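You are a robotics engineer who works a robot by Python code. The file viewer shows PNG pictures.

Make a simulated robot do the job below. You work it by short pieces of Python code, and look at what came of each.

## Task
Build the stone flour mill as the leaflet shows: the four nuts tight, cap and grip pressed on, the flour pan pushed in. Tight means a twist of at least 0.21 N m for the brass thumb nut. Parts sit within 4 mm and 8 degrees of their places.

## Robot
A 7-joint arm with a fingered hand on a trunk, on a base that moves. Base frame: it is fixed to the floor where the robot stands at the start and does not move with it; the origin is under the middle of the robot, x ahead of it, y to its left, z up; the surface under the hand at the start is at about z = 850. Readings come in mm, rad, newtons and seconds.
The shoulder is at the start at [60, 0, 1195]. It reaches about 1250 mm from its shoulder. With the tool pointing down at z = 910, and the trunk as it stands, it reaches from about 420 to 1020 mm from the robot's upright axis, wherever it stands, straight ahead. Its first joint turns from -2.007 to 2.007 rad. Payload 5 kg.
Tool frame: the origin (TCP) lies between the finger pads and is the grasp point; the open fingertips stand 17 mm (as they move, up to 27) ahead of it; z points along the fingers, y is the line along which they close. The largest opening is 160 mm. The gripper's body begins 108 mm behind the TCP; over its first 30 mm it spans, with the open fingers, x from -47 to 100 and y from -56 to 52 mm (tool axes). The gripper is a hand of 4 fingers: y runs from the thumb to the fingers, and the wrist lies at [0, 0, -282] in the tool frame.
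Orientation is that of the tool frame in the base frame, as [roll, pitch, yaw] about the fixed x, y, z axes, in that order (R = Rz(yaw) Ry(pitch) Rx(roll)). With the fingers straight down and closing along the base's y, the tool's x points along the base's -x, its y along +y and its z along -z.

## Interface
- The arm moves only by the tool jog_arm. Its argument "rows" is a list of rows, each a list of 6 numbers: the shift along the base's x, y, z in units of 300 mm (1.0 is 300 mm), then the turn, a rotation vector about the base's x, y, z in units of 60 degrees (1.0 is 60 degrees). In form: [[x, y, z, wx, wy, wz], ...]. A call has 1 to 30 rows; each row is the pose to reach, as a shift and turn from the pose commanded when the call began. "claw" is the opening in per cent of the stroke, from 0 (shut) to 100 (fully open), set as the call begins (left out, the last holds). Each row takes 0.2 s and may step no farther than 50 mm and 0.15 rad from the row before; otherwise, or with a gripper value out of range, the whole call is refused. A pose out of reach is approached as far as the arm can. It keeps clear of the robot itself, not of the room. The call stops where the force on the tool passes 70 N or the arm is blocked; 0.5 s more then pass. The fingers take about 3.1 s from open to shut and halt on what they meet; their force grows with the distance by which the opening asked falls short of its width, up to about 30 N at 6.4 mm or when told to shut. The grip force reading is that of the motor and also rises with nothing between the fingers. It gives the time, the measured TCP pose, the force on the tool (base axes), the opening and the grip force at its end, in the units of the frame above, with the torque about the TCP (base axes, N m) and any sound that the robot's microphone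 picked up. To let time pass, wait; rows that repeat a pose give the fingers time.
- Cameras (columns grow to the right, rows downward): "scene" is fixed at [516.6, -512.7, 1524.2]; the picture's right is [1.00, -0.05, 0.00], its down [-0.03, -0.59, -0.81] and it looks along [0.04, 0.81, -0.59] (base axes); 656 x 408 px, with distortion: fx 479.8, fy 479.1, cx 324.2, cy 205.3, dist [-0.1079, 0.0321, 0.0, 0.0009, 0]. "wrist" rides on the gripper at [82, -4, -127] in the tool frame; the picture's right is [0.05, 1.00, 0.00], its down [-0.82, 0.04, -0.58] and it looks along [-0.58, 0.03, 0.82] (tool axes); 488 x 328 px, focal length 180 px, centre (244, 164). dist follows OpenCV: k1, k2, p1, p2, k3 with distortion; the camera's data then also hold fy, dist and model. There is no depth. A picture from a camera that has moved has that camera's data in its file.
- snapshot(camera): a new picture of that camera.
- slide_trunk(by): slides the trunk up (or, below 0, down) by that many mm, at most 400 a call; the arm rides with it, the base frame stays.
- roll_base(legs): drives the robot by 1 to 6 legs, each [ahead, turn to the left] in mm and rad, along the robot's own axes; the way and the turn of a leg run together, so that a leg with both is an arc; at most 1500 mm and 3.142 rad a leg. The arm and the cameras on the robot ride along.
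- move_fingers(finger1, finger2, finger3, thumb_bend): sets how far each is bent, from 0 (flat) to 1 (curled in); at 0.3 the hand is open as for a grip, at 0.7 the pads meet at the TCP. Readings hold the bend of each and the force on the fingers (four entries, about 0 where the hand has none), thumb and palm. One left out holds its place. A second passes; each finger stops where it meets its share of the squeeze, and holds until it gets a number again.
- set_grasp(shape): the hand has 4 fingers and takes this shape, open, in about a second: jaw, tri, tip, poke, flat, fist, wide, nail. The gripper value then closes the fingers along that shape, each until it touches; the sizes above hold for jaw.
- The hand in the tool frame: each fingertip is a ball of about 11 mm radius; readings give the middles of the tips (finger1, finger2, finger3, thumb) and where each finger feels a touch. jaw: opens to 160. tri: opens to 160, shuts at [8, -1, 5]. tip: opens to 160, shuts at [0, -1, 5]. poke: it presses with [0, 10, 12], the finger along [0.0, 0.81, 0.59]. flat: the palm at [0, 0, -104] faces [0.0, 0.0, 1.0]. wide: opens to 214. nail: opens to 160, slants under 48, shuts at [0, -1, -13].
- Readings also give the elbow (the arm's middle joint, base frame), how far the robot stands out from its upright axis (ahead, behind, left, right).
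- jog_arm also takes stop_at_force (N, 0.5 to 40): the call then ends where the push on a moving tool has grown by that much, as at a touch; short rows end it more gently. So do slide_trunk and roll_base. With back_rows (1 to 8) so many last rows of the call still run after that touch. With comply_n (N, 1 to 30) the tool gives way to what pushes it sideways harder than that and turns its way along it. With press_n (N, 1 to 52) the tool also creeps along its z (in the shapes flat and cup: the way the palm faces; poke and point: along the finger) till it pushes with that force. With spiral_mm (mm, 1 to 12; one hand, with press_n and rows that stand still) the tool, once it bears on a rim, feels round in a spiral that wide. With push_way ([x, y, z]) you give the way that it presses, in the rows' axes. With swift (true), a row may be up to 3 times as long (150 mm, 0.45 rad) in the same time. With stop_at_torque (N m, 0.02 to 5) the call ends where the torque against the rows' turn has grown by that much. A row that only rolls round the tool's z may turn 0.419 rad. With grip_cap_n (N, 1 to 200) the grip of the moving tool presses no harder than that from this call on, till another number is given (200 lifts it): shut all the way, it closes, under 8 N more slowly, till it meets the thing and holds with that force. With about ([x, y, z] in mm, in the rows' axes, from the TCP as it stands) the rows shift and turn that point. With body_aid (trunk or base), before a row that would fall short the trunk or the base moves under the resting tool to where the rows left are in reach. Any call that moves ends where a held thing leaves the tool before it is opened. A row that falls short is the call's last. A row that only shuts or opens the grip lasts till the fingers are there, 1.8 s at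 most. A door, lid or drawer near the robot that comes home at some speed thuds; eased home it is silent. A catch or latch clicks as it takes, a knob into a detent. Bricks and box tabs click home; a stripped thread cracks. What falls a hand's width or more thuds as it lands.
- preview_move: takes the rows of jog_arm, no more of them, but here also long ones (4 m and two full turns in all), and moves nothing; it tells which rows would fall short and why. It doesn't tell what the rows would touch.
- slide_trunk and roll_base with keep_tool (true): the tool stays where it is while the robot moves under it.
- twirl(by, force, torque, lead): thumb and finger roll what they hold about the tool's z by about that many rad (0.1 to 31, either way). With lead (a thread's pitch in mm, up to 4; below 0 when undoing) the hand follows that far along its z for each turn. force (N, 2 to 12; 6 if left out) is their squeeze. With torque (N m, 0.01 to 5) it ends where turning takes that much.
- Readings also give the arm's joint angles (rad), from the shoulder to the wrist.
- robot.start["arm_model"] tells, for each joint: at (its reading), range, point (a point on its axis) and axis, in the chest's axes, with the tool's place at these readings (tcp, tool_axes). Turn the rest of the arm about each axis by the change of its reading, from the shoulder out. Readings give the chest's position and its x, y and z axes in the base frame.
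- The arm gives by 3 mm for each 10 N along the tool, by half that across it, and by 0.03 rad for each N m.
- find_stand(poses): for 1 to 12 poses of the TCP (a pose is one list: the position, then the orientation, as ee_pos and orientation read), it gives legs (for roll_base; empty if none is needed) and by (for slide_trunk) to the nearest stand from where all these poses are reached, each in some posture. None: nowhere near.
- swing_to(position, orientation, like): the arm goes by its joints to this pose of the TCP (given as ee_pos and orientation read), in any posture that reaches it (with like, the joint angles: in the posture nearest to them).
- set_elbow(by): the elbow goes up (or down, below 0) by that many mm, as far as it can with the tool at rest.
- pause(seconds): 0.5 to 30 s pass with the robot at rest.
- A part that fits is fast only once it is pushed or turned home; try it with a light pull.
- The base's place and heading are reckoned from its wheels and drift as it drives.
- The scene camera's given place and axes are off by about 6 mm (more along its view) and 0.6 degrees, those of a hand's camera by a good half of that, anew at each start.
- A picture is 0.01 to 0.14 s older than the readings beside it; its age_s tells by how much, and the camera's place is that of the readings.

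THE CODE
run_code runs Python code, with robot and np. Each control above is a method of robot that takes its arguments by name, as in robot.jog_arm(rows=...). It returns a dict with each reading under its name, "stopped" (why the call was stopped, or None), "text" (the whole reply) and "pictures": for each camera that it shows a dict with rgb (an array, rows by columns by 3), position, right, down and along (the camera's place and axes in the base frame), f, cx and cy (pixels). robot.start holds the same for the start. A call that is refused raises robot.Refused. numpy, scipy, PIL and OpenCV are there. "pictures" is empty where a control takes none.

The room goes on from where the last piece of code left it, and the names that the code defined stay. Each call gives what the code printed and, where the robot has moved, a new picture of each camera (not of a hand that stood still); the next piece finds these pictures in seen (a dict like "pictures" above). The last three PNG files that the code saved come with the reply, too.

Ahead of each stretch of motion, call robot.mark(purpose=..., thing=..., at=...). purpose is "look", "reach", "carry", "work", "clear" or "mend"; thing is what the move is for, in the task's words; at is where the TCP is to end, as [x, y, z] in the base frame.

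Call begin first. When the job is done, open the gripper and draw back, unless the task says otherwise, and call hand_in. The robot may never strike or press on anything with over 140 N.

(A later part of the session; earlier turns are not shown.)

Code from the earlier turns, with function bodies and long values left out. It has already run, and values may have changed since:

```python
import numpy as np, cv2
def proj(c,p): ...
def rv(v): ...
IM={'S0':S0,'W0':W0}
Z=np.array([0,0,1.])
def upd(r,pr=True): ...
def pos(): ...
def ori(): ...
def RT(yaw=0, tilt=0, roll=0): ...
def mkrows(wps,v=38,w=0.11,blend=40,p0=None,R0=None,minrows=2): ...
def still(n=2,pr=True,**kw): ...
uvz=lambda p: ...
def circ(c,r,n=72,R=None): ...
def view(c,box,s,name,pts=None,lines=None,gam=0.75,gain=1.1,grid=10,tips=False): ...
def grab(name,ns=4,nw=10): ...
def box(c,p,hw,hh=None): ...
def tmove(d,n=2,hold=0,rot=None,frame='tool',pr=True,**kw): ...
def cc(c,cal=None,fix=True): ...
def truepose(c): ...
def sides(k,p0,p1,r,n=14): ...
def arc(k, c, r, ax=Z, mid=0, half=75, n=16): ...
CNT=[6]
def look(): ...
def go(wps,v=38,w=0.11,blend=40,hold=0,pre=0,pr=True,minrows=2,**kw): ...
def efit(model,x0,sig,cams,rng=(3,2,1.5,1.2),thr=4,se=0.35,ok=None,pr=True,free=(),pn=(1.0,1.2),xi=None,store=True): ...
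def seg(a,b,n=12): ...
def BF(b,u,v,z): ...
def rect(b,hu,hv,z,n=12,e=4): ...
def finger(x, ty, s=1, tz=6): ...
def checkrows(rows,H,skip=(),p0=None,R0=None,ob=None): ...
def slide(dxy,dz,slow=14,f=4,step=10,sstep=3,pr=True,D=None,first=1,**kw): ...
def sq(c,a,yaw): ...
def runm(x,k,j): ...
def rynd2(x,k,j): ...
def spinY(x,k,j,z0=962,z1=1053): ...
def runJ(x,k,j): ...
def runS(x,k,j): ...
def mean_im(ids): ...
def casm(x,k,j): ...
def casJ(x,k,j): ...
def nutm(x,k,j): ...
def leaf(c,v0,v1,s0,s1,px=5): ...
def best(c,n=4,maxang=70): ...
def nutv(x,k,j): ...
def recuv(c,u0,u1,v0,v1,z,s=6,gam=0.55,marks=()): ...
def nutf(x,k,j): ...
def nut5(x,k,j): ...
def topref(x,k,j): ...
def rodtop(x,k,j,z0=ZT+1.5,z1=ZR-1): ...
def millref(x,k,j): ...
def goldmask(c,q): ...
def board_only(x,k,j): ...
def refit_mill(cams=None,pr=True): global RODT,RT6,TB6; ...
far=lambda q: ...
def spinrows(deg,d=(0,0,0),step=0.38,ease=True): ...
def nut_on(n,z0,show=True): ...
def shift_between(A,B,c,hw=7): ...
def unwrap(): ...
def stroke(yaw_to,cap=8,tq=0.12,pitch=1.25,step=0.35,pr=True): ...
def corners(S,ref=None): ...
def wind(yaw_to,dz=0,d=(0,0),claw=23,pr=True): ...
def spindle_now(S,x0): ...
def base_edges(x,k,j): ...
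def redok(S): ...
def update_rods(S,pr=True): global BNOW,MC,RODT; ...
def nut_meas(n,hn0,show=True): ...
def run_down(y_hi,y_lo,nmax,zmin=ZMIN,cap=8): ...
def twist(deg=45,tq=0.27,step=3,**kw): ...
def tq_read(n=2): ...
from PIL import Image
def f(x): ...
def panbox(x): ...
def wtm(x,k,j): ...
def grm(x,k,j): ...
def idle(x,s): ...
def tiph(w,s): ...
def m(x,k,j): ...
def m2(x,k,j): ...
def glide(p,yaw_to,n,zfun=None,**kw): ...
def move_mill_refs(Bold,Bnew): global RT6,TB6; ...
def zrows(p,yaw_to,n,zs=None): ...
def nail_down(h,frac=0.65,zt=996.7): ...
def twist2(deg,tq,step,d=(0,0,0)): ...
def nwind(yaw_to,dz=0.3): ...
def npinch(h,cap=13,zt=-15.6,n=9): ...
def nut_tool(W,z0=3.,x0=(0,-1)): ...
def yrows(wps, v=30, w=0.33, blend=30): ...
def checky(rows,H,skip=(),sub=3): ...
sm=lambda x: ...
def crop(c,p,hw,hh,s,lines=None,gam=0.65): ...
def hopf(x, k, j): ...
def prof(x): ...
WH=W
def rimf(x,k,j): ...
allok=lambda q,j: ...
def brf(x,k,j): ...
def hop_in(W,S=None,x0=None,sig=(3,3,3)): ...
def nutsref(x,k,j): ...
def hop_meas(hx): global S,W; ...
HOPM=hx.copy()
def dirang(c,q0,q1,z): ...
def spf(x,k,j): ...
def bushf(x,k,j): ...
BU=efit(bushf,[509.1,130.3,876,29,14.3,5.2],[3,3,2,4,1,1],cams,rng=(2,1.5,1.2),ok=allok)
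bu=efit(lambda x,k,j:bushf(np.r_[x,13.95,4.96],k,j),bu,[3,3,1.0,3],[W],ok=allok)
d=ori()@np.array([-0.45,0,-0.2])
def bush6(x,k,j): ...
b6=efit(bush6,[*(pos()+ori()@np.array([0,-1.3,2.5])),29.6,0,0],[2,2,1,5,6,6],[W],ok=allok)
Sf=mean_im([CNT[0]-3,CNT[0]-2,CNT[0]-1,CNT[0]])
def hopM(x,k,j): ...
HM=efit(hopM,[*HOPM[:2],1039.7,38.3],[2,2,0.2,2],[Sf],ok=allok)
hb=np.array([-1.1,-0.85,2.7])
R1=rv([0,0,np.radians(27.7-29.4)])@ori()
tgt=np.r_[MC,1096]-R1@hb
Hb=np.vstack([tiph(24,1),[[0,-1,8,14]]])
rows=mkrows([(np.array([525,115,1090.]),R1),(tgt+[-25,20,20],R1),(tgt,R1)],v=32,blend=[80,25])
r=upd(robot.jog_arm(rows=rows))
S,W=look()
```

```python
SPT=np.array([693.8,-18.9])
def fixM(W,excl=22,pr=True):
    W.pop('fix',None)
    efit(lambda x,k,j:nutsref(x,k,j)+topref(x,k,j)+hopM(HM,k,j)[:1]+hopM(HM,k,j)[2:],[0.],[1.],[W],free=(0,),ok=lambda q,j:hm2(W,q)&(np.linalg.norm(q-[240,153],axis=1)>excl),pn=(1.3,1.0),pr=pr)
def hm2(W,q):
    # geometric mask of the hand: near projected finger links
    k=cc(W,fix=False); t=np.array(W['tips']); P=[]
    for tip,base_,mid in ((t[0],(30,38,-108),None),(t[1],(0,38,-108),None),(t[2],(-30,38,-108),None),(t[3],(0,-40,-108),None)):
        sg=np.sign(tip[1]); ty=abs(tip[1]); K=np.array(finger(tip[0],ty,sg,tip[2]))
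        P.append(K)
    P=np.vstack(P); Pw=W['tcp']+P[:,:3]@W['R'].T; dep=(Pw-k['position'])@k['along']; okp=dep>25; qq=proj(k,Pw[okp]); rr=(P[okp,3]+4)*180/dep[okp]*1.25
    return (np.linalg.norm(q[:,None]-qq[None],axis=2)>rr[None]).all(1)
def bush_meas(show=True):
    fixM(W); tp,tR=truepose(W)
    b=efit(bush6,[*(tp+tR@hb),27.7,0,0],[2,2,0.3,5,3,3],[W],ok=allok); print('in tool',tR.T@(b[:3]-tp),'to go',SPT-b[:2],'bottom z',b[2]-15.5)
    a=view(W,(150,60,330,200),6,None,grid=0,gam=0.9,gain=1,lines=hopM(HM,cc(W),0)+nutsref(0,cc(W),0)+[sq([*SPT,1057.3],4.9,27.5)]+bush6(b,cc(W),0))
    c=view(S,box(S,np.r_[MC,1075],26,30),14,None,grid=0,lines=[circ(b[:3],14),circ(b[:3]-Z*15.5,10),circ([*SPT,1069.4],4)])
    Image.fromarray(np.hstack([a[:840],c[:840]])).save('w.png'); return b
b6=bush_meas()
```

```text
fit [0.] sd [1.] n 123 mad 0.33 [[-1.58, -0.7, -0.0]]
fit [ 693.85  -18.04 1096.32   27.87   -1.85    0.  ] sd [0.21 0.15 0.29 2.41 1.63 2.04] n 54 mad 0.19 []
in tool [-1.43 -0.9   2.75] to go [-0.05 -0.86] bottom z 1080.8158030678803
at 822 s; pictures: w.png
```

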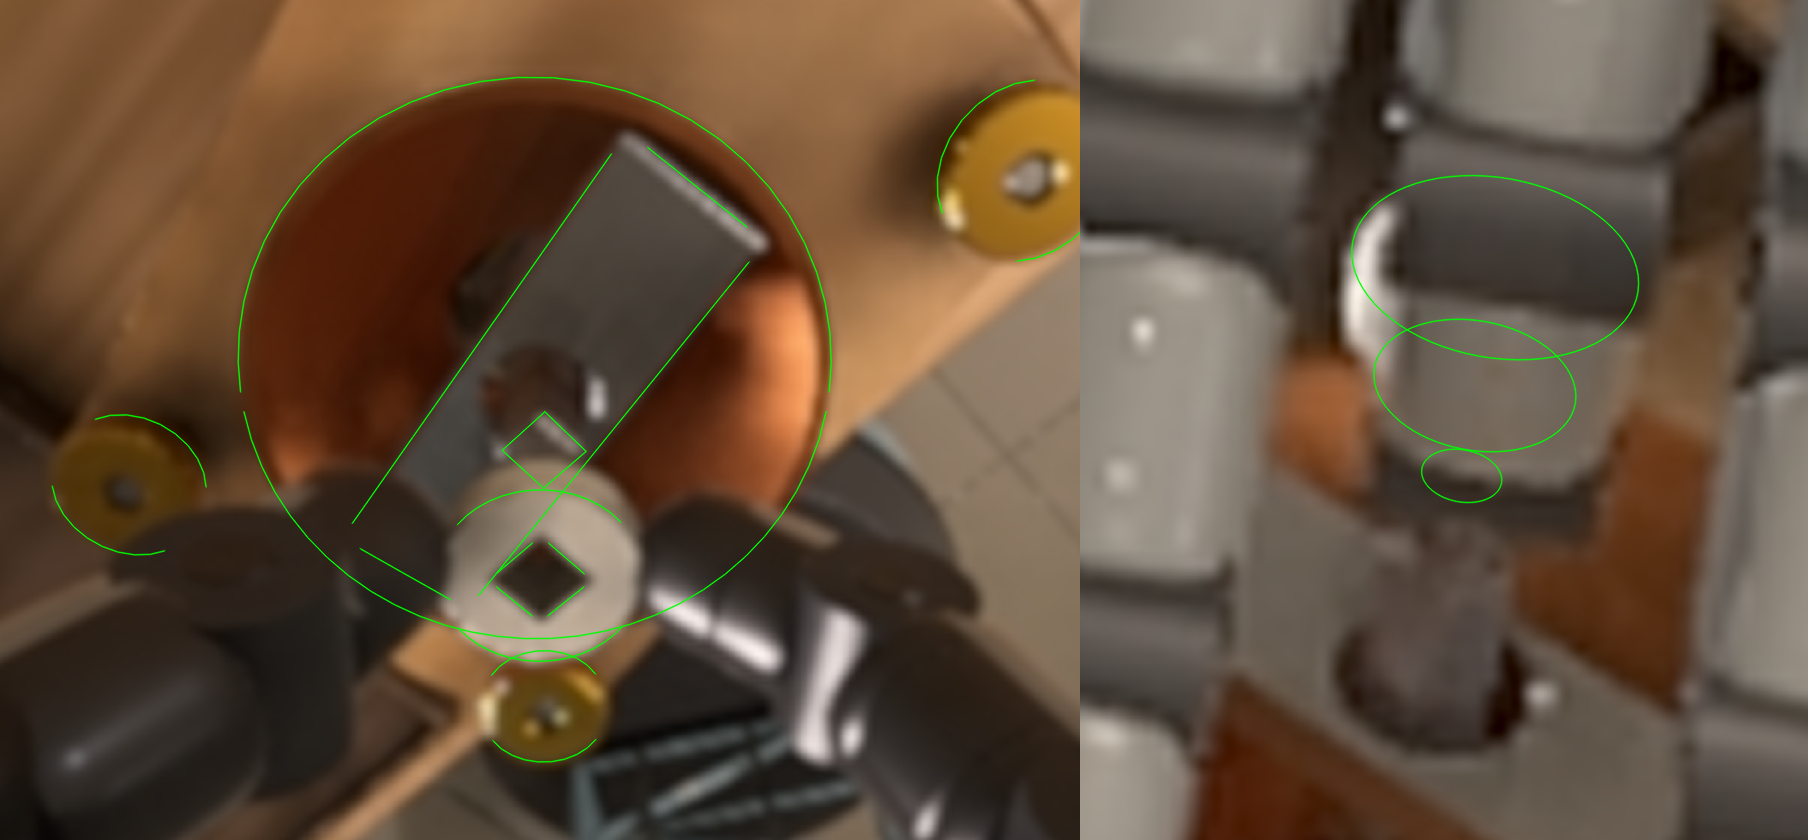

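```python
r=tmove([0,-0.1,-8],n=3,frame='base')
S,W=look(); b6=bush_meas()
```

```text
t=822.5 pos [ 695.4  -19.3 1090.8] ypr [160.81, 0.46, 1.29] F [0.3, -0.3, -0.9] T [-0.02, -0.01, 0.01] w 22.9 gf 5.2 ff [0.1, 4.3, 0.0, 0.1, 4.2, 0.1] | stop: None
    {'touch': [None, [-1.7, 14.1, 6.5], None, [-1.7, -14.2, 4.9]]}
fit [0.] sd [1.] n 127 mad 0.31 [[-1.14, -0.69, -0.35]]
fit [ 692.86  -18.72 1087.69   27.69   -2.06   -0.47] sd [0.21 0.15 0.29 2.44 1.54 2.01] n 54 mad 0.17 []
in tool [-1.76 -0.8   2.73] to go [ 0.94 -0.18] bottom z 1072.1852680448367
at 823 s; pictures: scene, wrist, w.png
```

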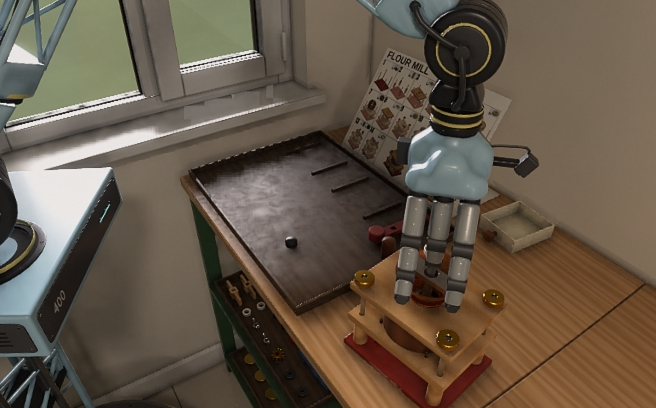

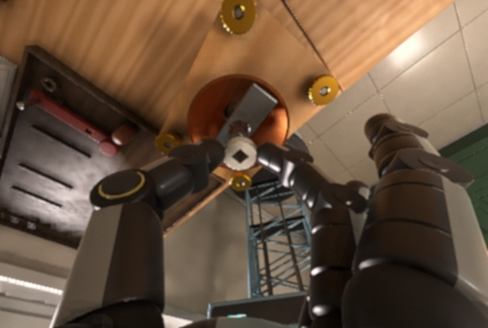

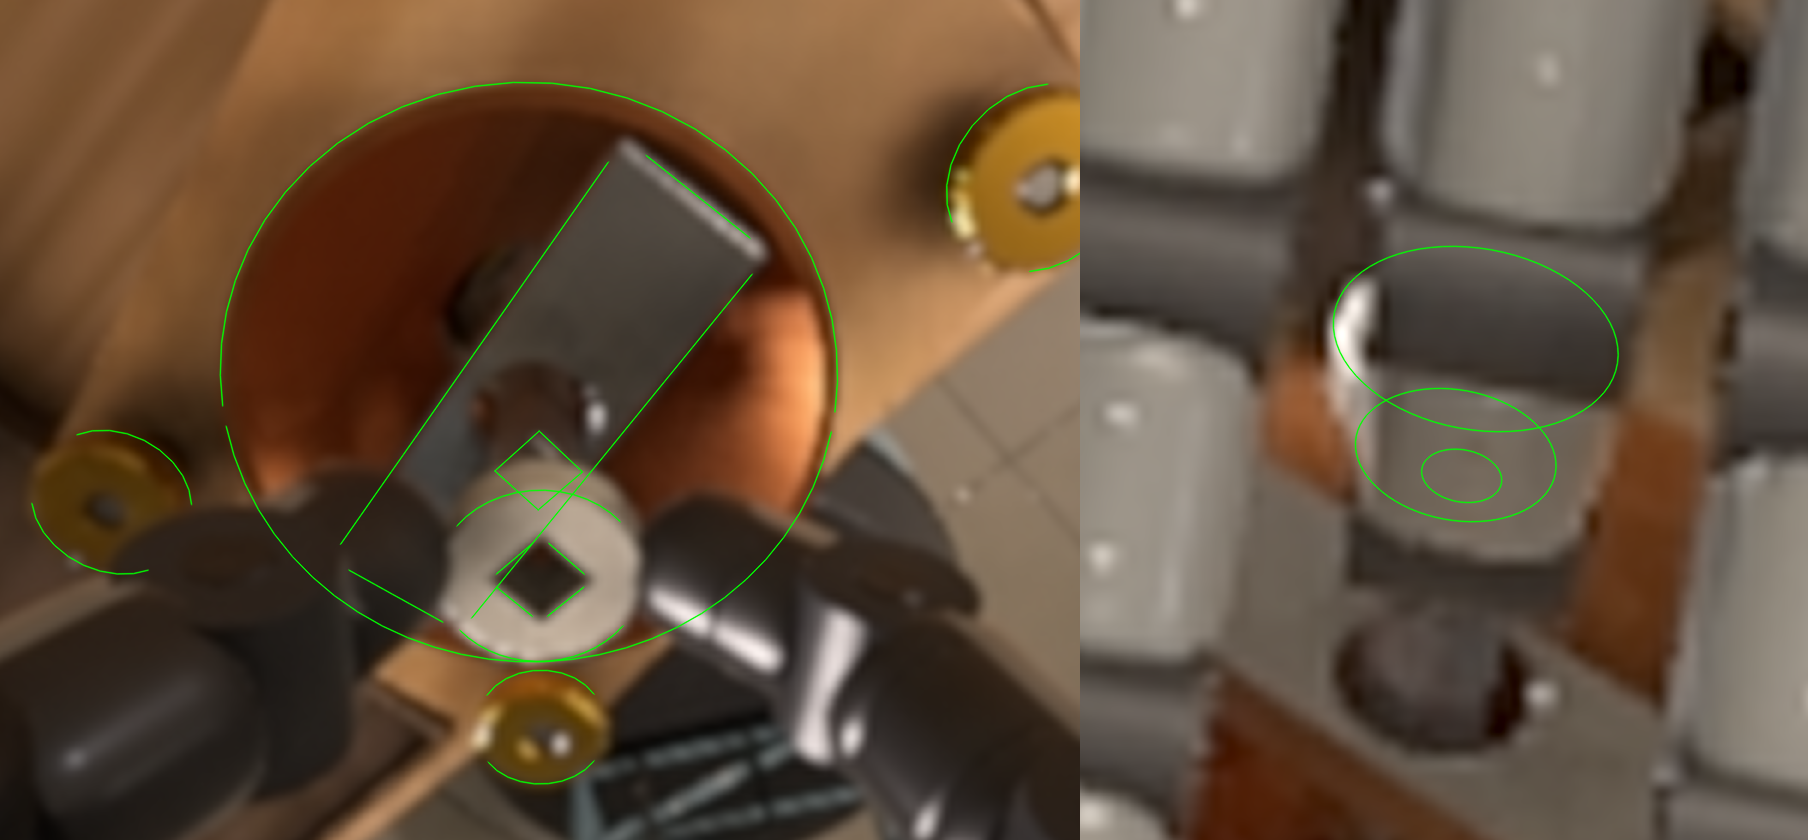

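```python
r=slide([0.35,0.05],24,slow=30,f=1.8,sstep=2.5,first=1)
S,W=look(); b6=bush_meas()
```

```text
t=825.0 pos [ 695.2  -20.7 1065.3] ypr [160.81, 0.46, 1.29] F [0.0, -0.6, 0.7] T [0.04, 0.01, 0.0] w 22.9 gf 5.2 ff [0.1, 4.2, 0.0, 0.1, 4.2, 0.0] | stop: None
    {'touch': [None, [-0.3, 13.7, 6.5], None, [-2.3, -13.7, 4.6]]}
fit [0.] sd [1.] n 118 mad 0.3 [[-0.81, -0.14, 1.49]]
fit [ 693.16  -19.56 1064.09   27.53    0.74   -1.71] sd [0.21 0.14 0.29 2.4  1.55 1.95] n 52 mad 0.14 []
in tool [-1.61 -0.87  2.67] to go [0.64 0.66] bottom z 1048.593914972347
at 825 s; pictures: scene, wrist, w.png
```

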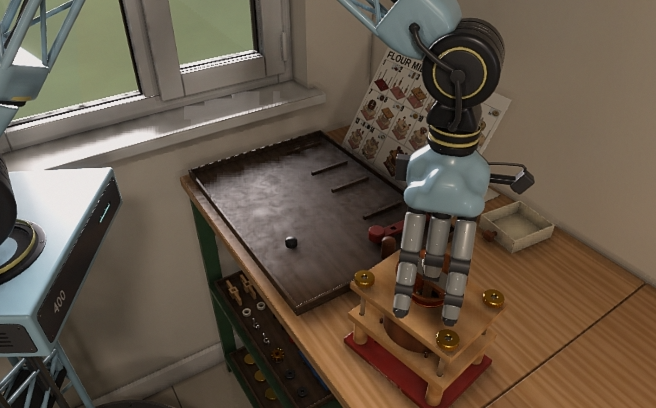

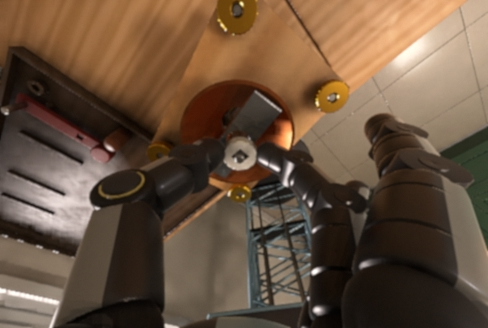

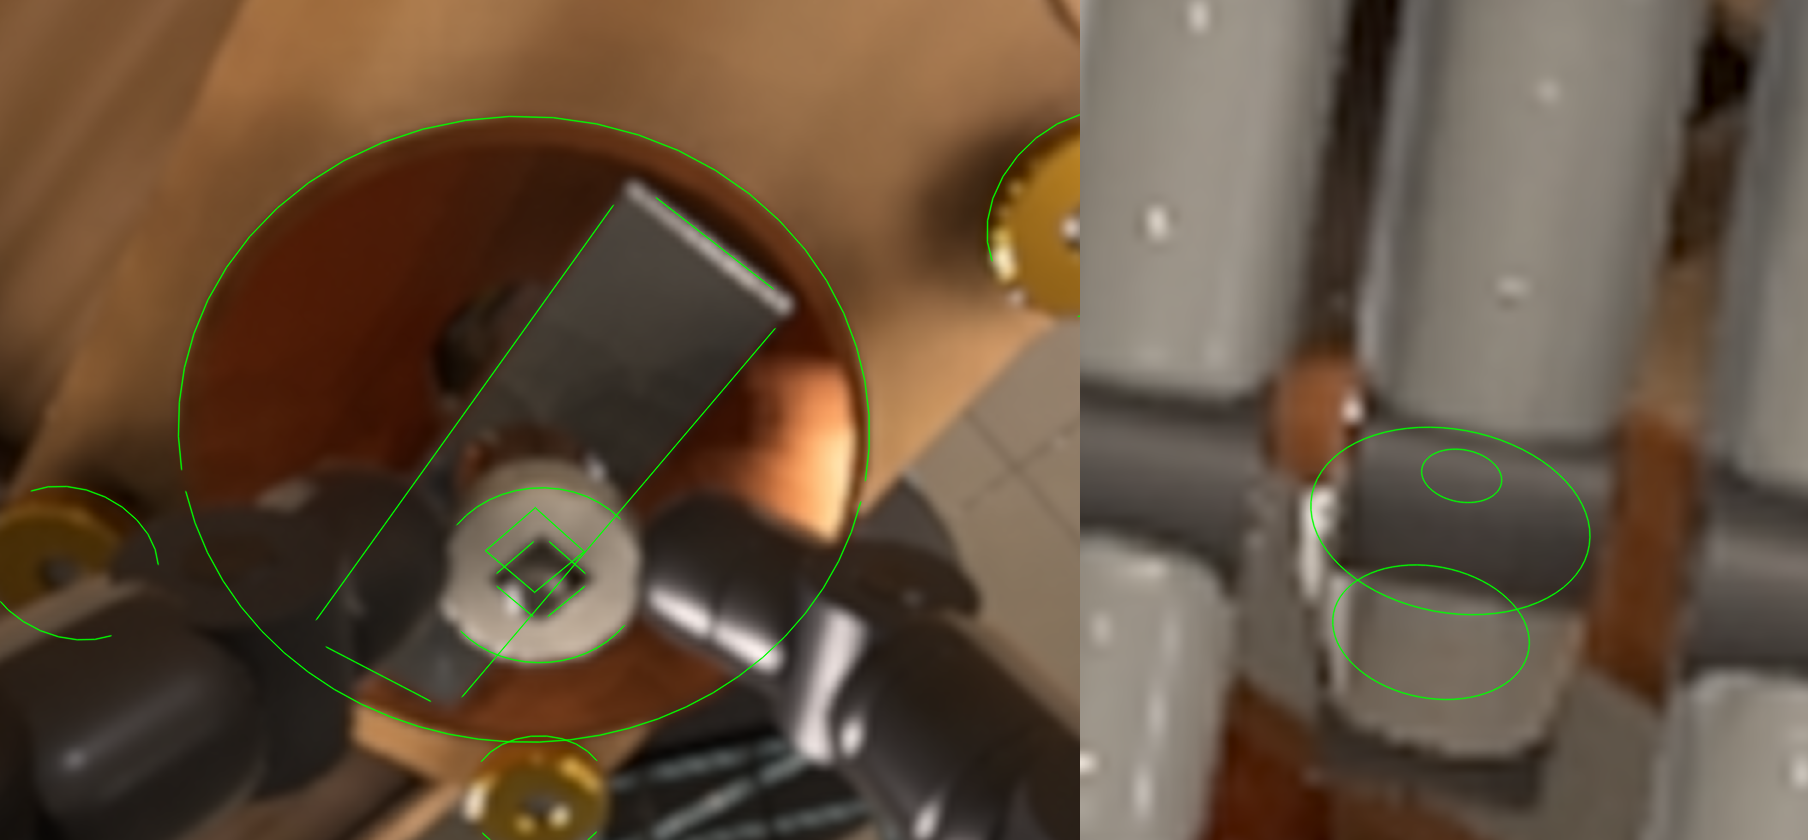

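```python
SPT=HM[:2].copy()
r=slide([1.2,0.6],6.5,slow=30,f=2.5,sstep=2,first=1)
S,W=look(); b6=bush_meas()
```

```text
t=826.2 pos [ 695.7  -19.8 1061.3] ypr [160.81, 0.46, 1.29] F [0.2, -0.2, 0.4] T [-0.04, 0.03, -0.01] w 22.9 gf 4.6 ff [0.0, 4.3, 0.0, 0.1, 4.2, 0.0] | stop: None
    {'touch': [None, [-1.2, 14.6, 6.6], None, [-1.4, -13.5, 4.7]]}
fit [0.] sd [1.] n 119 mad 0.25 [[-0.22, 0.55, -0.59]]
fit [ 694.49  -17.95 1058.02   25.67    1.59   -1.49] sd [0.22 0.18 0.29 3.2  1.63 2.11] n 48 mad 0.26 []
in tool [-1.39 -0.97  2.66] to go [ 0.56 -0.08] bottom z 1042.51778095827
at 826 s; pictures: scene, wrist, w.png
```

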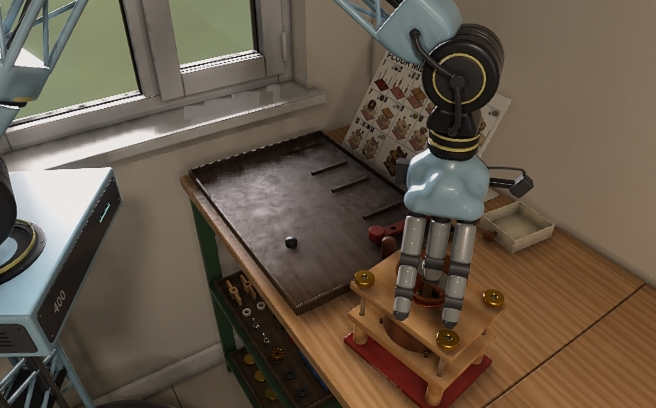

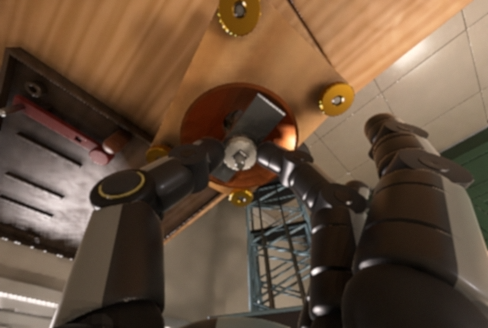

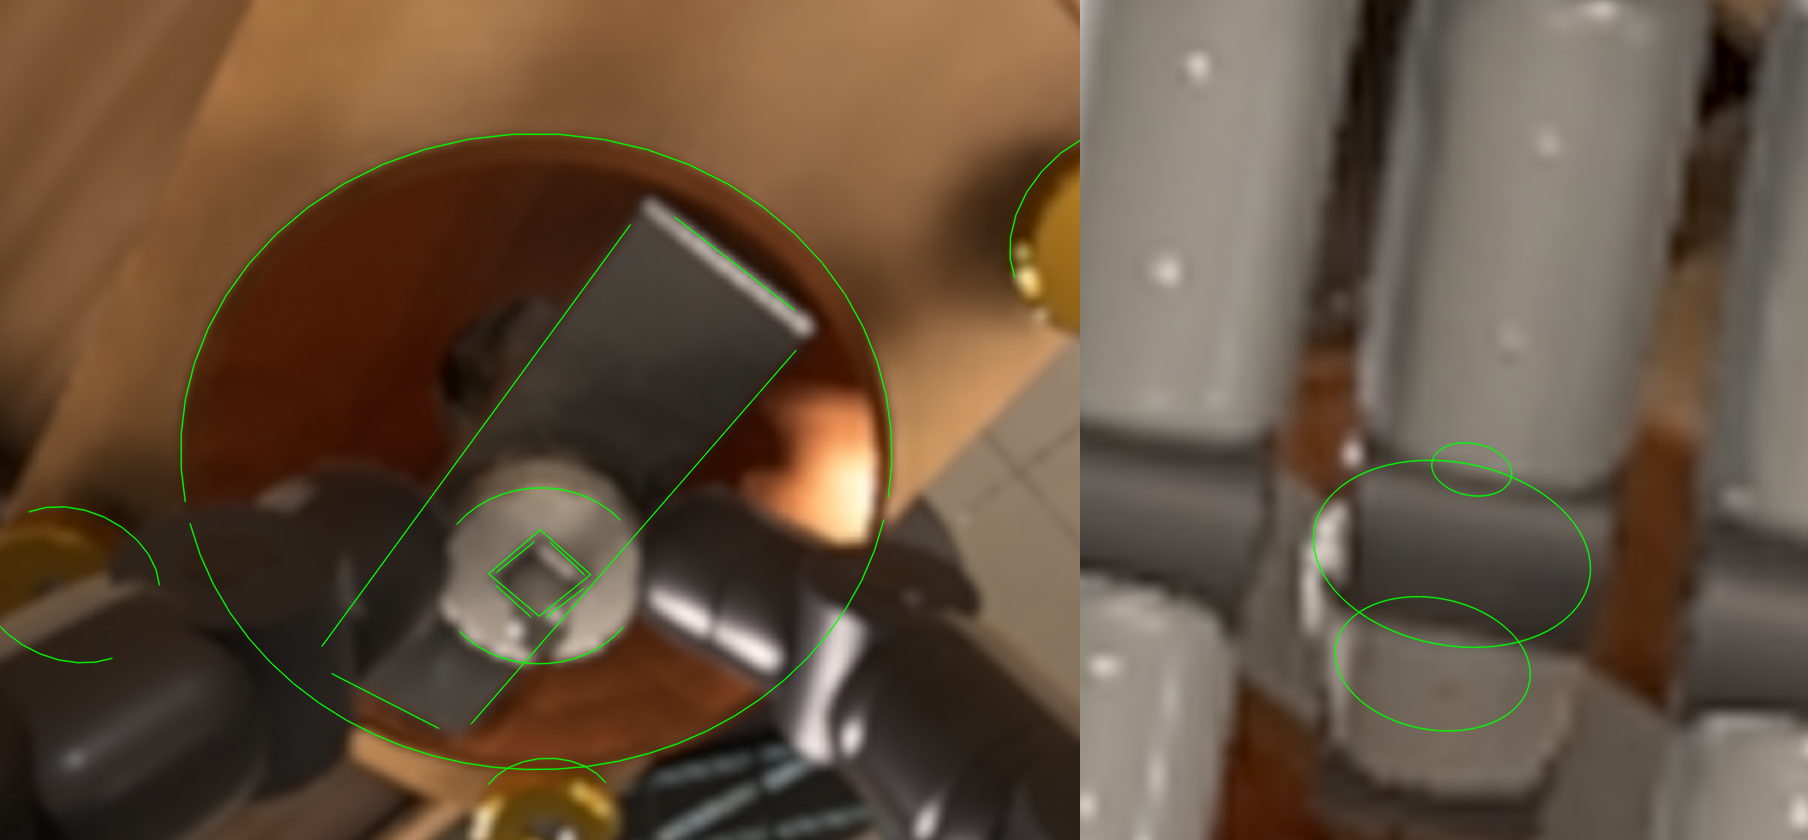

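```python
r=slide([0.4,0],13,slow=30,f=2,sstep=1.5,first=1)
S,W=look(); b6=bush_meas()
```

```text
t=827.5 pos [ 696.7  -18.5 1058.9] ypr [160.81, 0.46, 1.29] F [0.1, 0.1, -0.8] T [0.0, -0.01, -0.01] w 21.5 gf 4.5 ff [0.0, 3.1, 0.0, 0.0, 3.1, 0.0] | stop: stopped in row 4: the force on the tool changed by as much as was asked; the commanded pose now lies on the row's line, as far along as the tool got
    {'touch': [None, [-0.9, 14.4, 6.1], None, [-0.9, -14.4, 3.6]]}
fit [0.] sd [1.] n 125 mad 0.29 [[-0.99, -1.04, -0.39]]
fit [ 694.2   -17.32 1055.78   29.07   -1.45    1.5 ] sd [0.22 0.2  0.3  3.34 1.51 2.12] n 47 mad 0.26 []
in tool [-2.18 -1.66  2.67] to go [ 0.84 -0.71] bottom z 1040.2814763391452
at 828 s; pictures: scene, wrist, w.png
```

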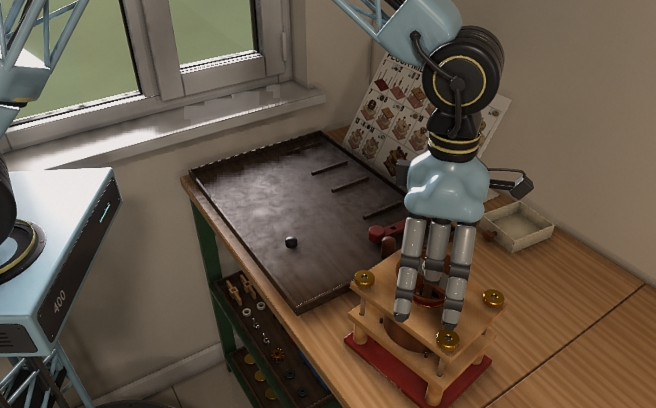

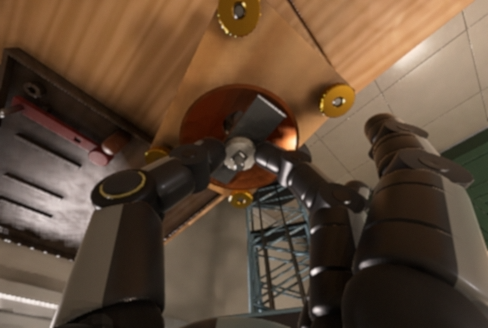

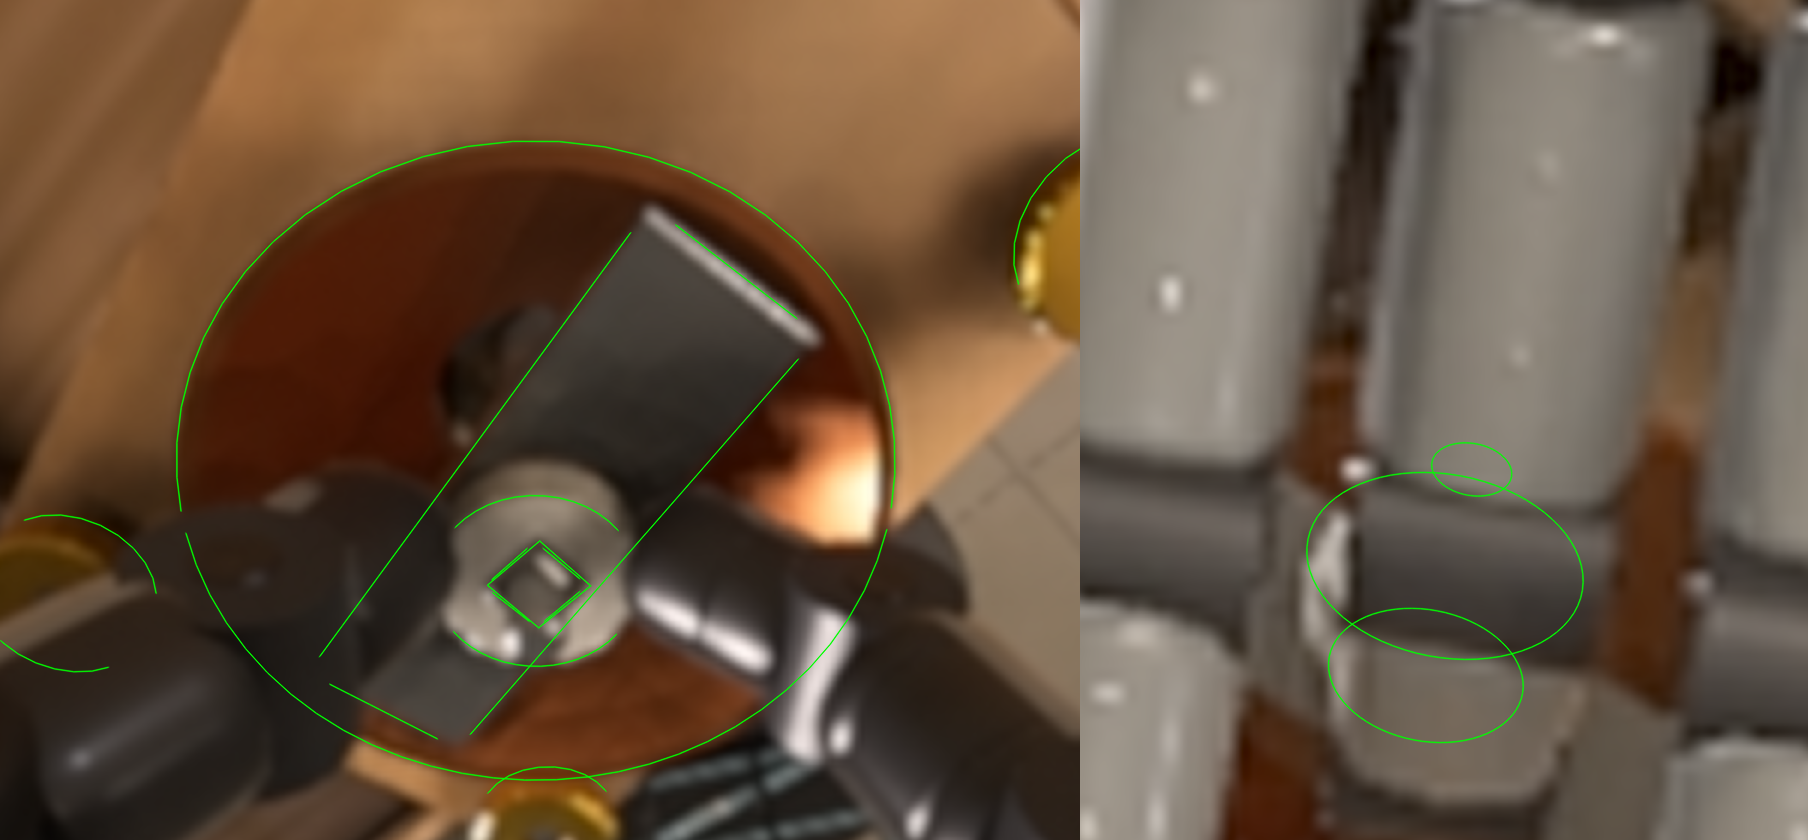

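```python
r=still(3,claw=23)
S,W=look(); fixM(W)
a=view(W,(180,95,300,200),8,None,grid=0,gam=0.9,gain=1,lines=[circ([*HM[:2],1044.7],14),circ([*HM[:2],1055.5],14)])
c=view(S,box(S,np.r_[MC,1055],22,26),16,None,grid=0,lines=[circ([*HM[:2],1044.7],14)])
Image.fromarray(np.hstack([a[:830],c[:830]])).save('w.png')
```

```text
t=829.5 pos [ 696.5  -18.5 1059. ] ypr [160.81, 0.46, 1.29] F [0.12, 0.01, -0.1] T [0.01, 0.04, 0.01] w 35.8 gf 0.1 ff [0.1, 0.0, 0.1, 0.0, 0.0, 0.1] | stop: None
fit [0.] sd [1.] n 118 mad 0.26 [[-1.09, -0.92, -0.75]]
at 830 s; pictures: scene, wrist, w.png
```

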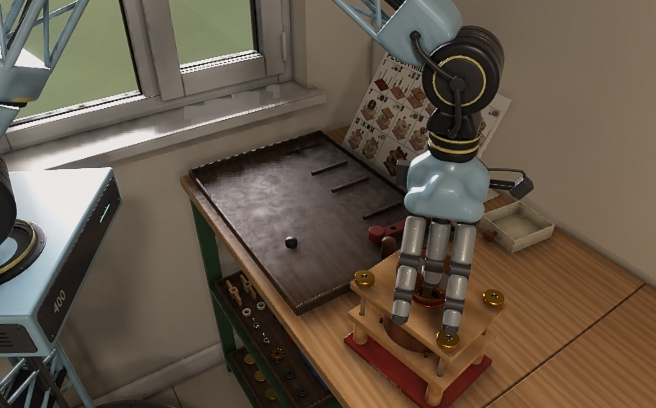

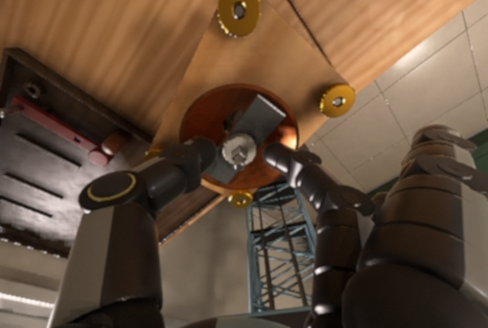

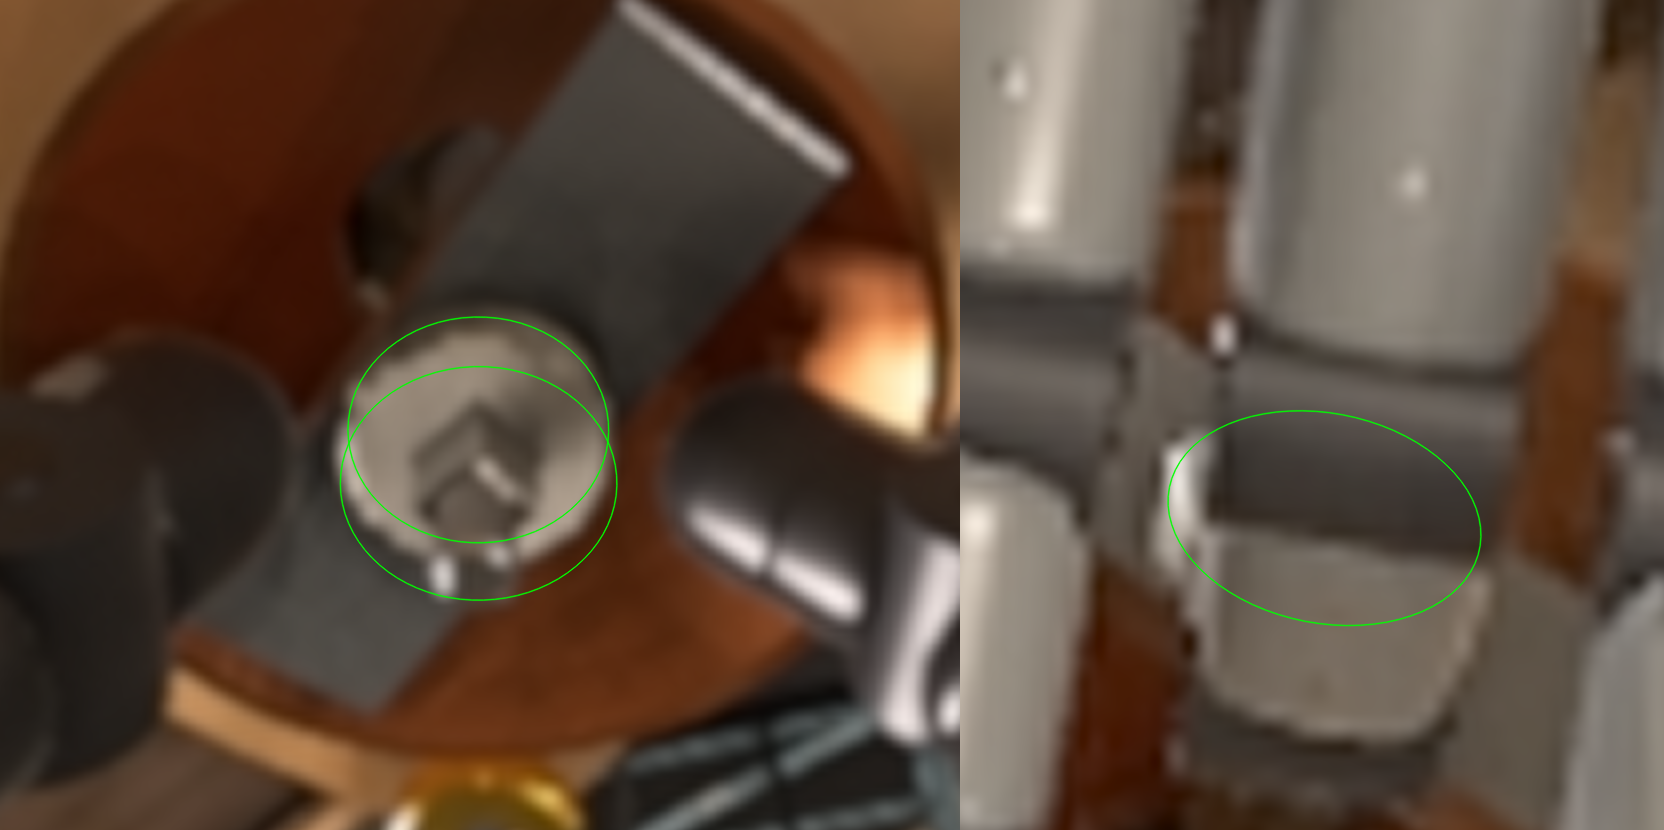

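```python
bs=efit(lambda x,k,j:[arc(k,np.array(x[:3]),13.95,Z,180,100,24),arc(k,np.array(x[:3]),13.95,Z,0,60,14)],[*HM[:2],1047.5],[0.6,0.6,4],[W],ok=allok)
def crankf(x,k,j):
    # hole centre x,y, top z, yaw, half width, far end, hole half size, pin dist, pin top, pin r
    b=[x[0],x[1],x[3]]; z=x[2]; s_=sq(np.array(x[:3]),x[6],x[3])
    L=[seg(BF(b,-22,s*x[4],z),BF(b,x[5]-4,s*x[4],z),24) for s in (1,-1)]+[seg(BF(b,x[5],-10,z),BF(b,x[5],10,z),8)]
    L+=[seg(s_[i]+(s_[i+1]-s_[i])*0.15,s_[i]+(s_[i+1]-s_[i])*0.85,6) for i in range(4)]
    L+=[arc(k,BF(b,x[7],0,x[8]),x[9],Z,180,110,12)]+sides(k,BF(b,x[7],0,z+5),BF(b,x[7],0,x[8]-4),x[9],8)
    return L
cams=[IM['WD0'],IM['W138'],IM['W139'],IM['W140'],IM['W157'],WH]
for c in cams: c.pop('fix',None)
CK=efit(crankf,[706.6,288.6,877.7,29.5,13.5,98,5.2,83,911.2,5],[3,3,2,2,1,4,1,4,3,1],cams,rng=(4,2.5,1.5,1.2),ok=allok,free=tuple(range(6)),pn=(0.7,0.6)); print(uvz(CK[:3]))
a=view(cams[1],(55,30,330,125),5,None,grid=0,lines=crankf(CK,cc(cams[1]),0))
Sc=mean_im([CNT[0]-3,CNT[0]-2,CNT[0]-1,CNT[0]]); Sc=mean_im([CNT[0]-9,CNT[0]-8,CNT[0]-7])
b=view(Sc,(355,195,447,250),15,None,grid=0,gam=0.6,lines=crankf(CK,cc(Sc),0)[:3]+[seg(BF([CK[0],CK[1],CK[3]],-22,-CK[4],CK[2]-10),BF([CK[0],CK[1],CK[3]],98,-CK[4],CK[2]-10))])
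Image.fromarray(np.vstack([a[:,:1375],b[:,:1375]])).save('w.png')
```

```text
fit [ 695.13  -17.64 1049.37] sd [0.43 0.19 0.72] n 31 mad 0.19 []
fit [706.13 289.05 876.69  29.57  12.46  97.68   5.3   85.16 909.66   4.92] sd [0.31 0.32 0.64 0.05 0.06 0.44 0.05 0.39 0.63 0.05] n 487 mad 0.18 [[-0.14, 0.34, -0.36], [0.58, 0.96, 0.69], [0.08, 0.65, -0.05], [-1.1, -0.47, 0.02], [0.43, -0.8, -0.41], [0.15, -0.75, 0.34]]
[756.92 -96.14 876.69]
at 830 s; pictures: w.png
```

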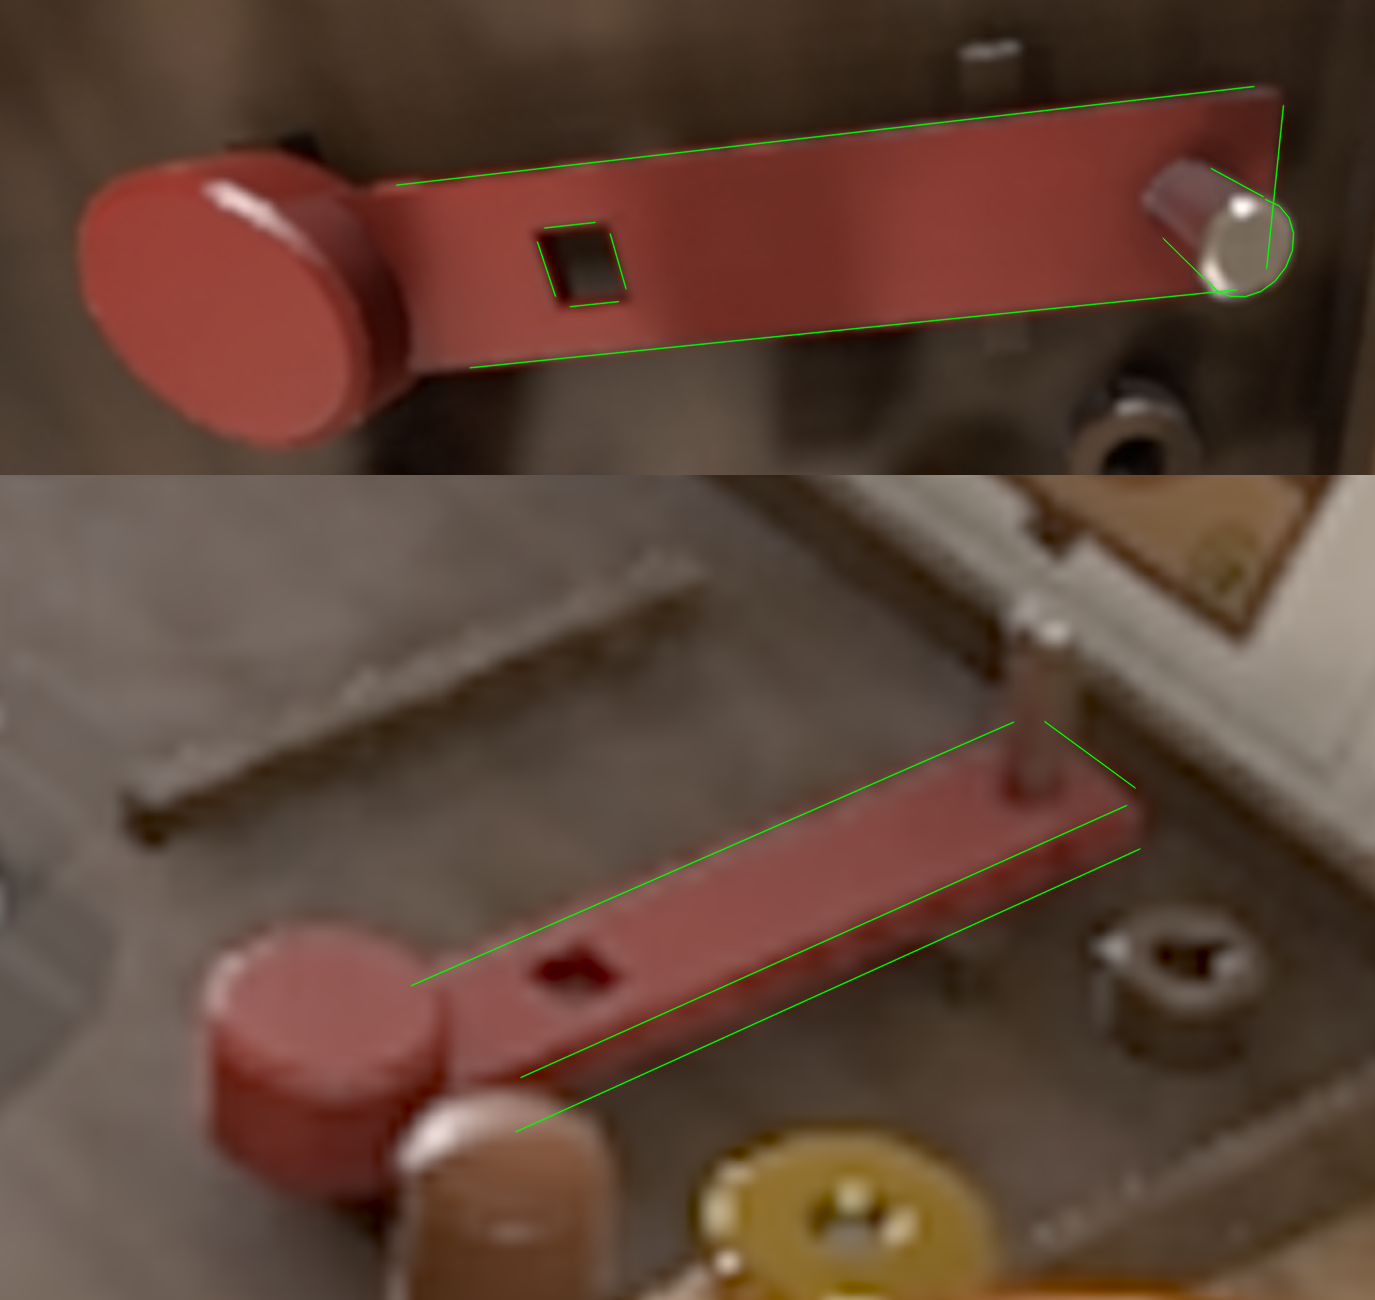

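```python
robot.mark(purpose='clear',thing='white bush',at=[705,150,1120])
p0=pos()
r=go([(p0+[0,0,55],ori()),(np.array([705,150,1120.]),RT(-175))],v=30,w=0.12,blend=25); unwrap()
robot.mark(purpose='reach',thing='crank',at=[*BF([CK[0],CK[1],CK[3]],9,0,878.7)])
r=upd(robot.set_grasp(shape='jaw'))
S,W=grab('B1',16,10)
def bushS(x,k,j):
    c=np.array(x[:3]); return [arc(k,c,14,Z,180,100,24),arc(k,c-Z*x[3],14,Z,0,70,20)]
bs=efit(bushS,[*HM[:2],1047.5,6],[0.5,0.5,4,3],[S],ok=allok)
view(S,box(S,np.r_[MC,1050],20,20),22,'a.png',grid=0,lines=[circ([*HM[:2],1039.7],14),circ(bs[:3],14),sq([*HM[:2],1057.3],4.9,27.5)])
Sb0=mean_im([CNT[0]-20,CNT[0]-19,CNT[0]-18]); print([IM['S%d'%(CNT[0]-i)]['tcp'] for i in (20,19,18)])
view(Sb0,box(S,np.r_[BU[:2],870],20,20),22,'b.png',grid=0,lines=[circ(BU[:3],14),circ(BU[:3]-Z*bs[3],14)])
view(S,box(S,np.r_[MC,1050],20,20),22,'w.png',grid=0)
```

```text
t=832.1 pos [ 704.1  149.8 1118.7] ypr [-174.79, -0.17, 0.03] F [-0.3, 0.0, -1.1] T [-0.02, 0.0, -0.01] w 35.9 gf 0.0 ff [0.0, 0.0, 0.0, 0.0, 0.0, 0.0] | stop: None
t=833.0 pos [ 704.1  149.6 1118.7] ypr [-174.79, -0.17, 0.03] F [0.0, 0.1, 0.5] T [-0.02, -0.03, 0.0] w 159.3 gf 0.1 ff [0.0, 0.1, 0.0, 0.0, 0.0, 0.1] | stop: None
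fit [ 694.94  -17.99 1046.85    0.54] sd [0.27 0.47 0.58 0.52] n 39 mad 0.15 []
[array([690. ,  75.8, 995.1]), array([688.9,  72.9, 996.1]), array([688.9,  72.9, 996.1])]
at 833 s; pictures: scene, wrist, a.png, b.png, w.png
```

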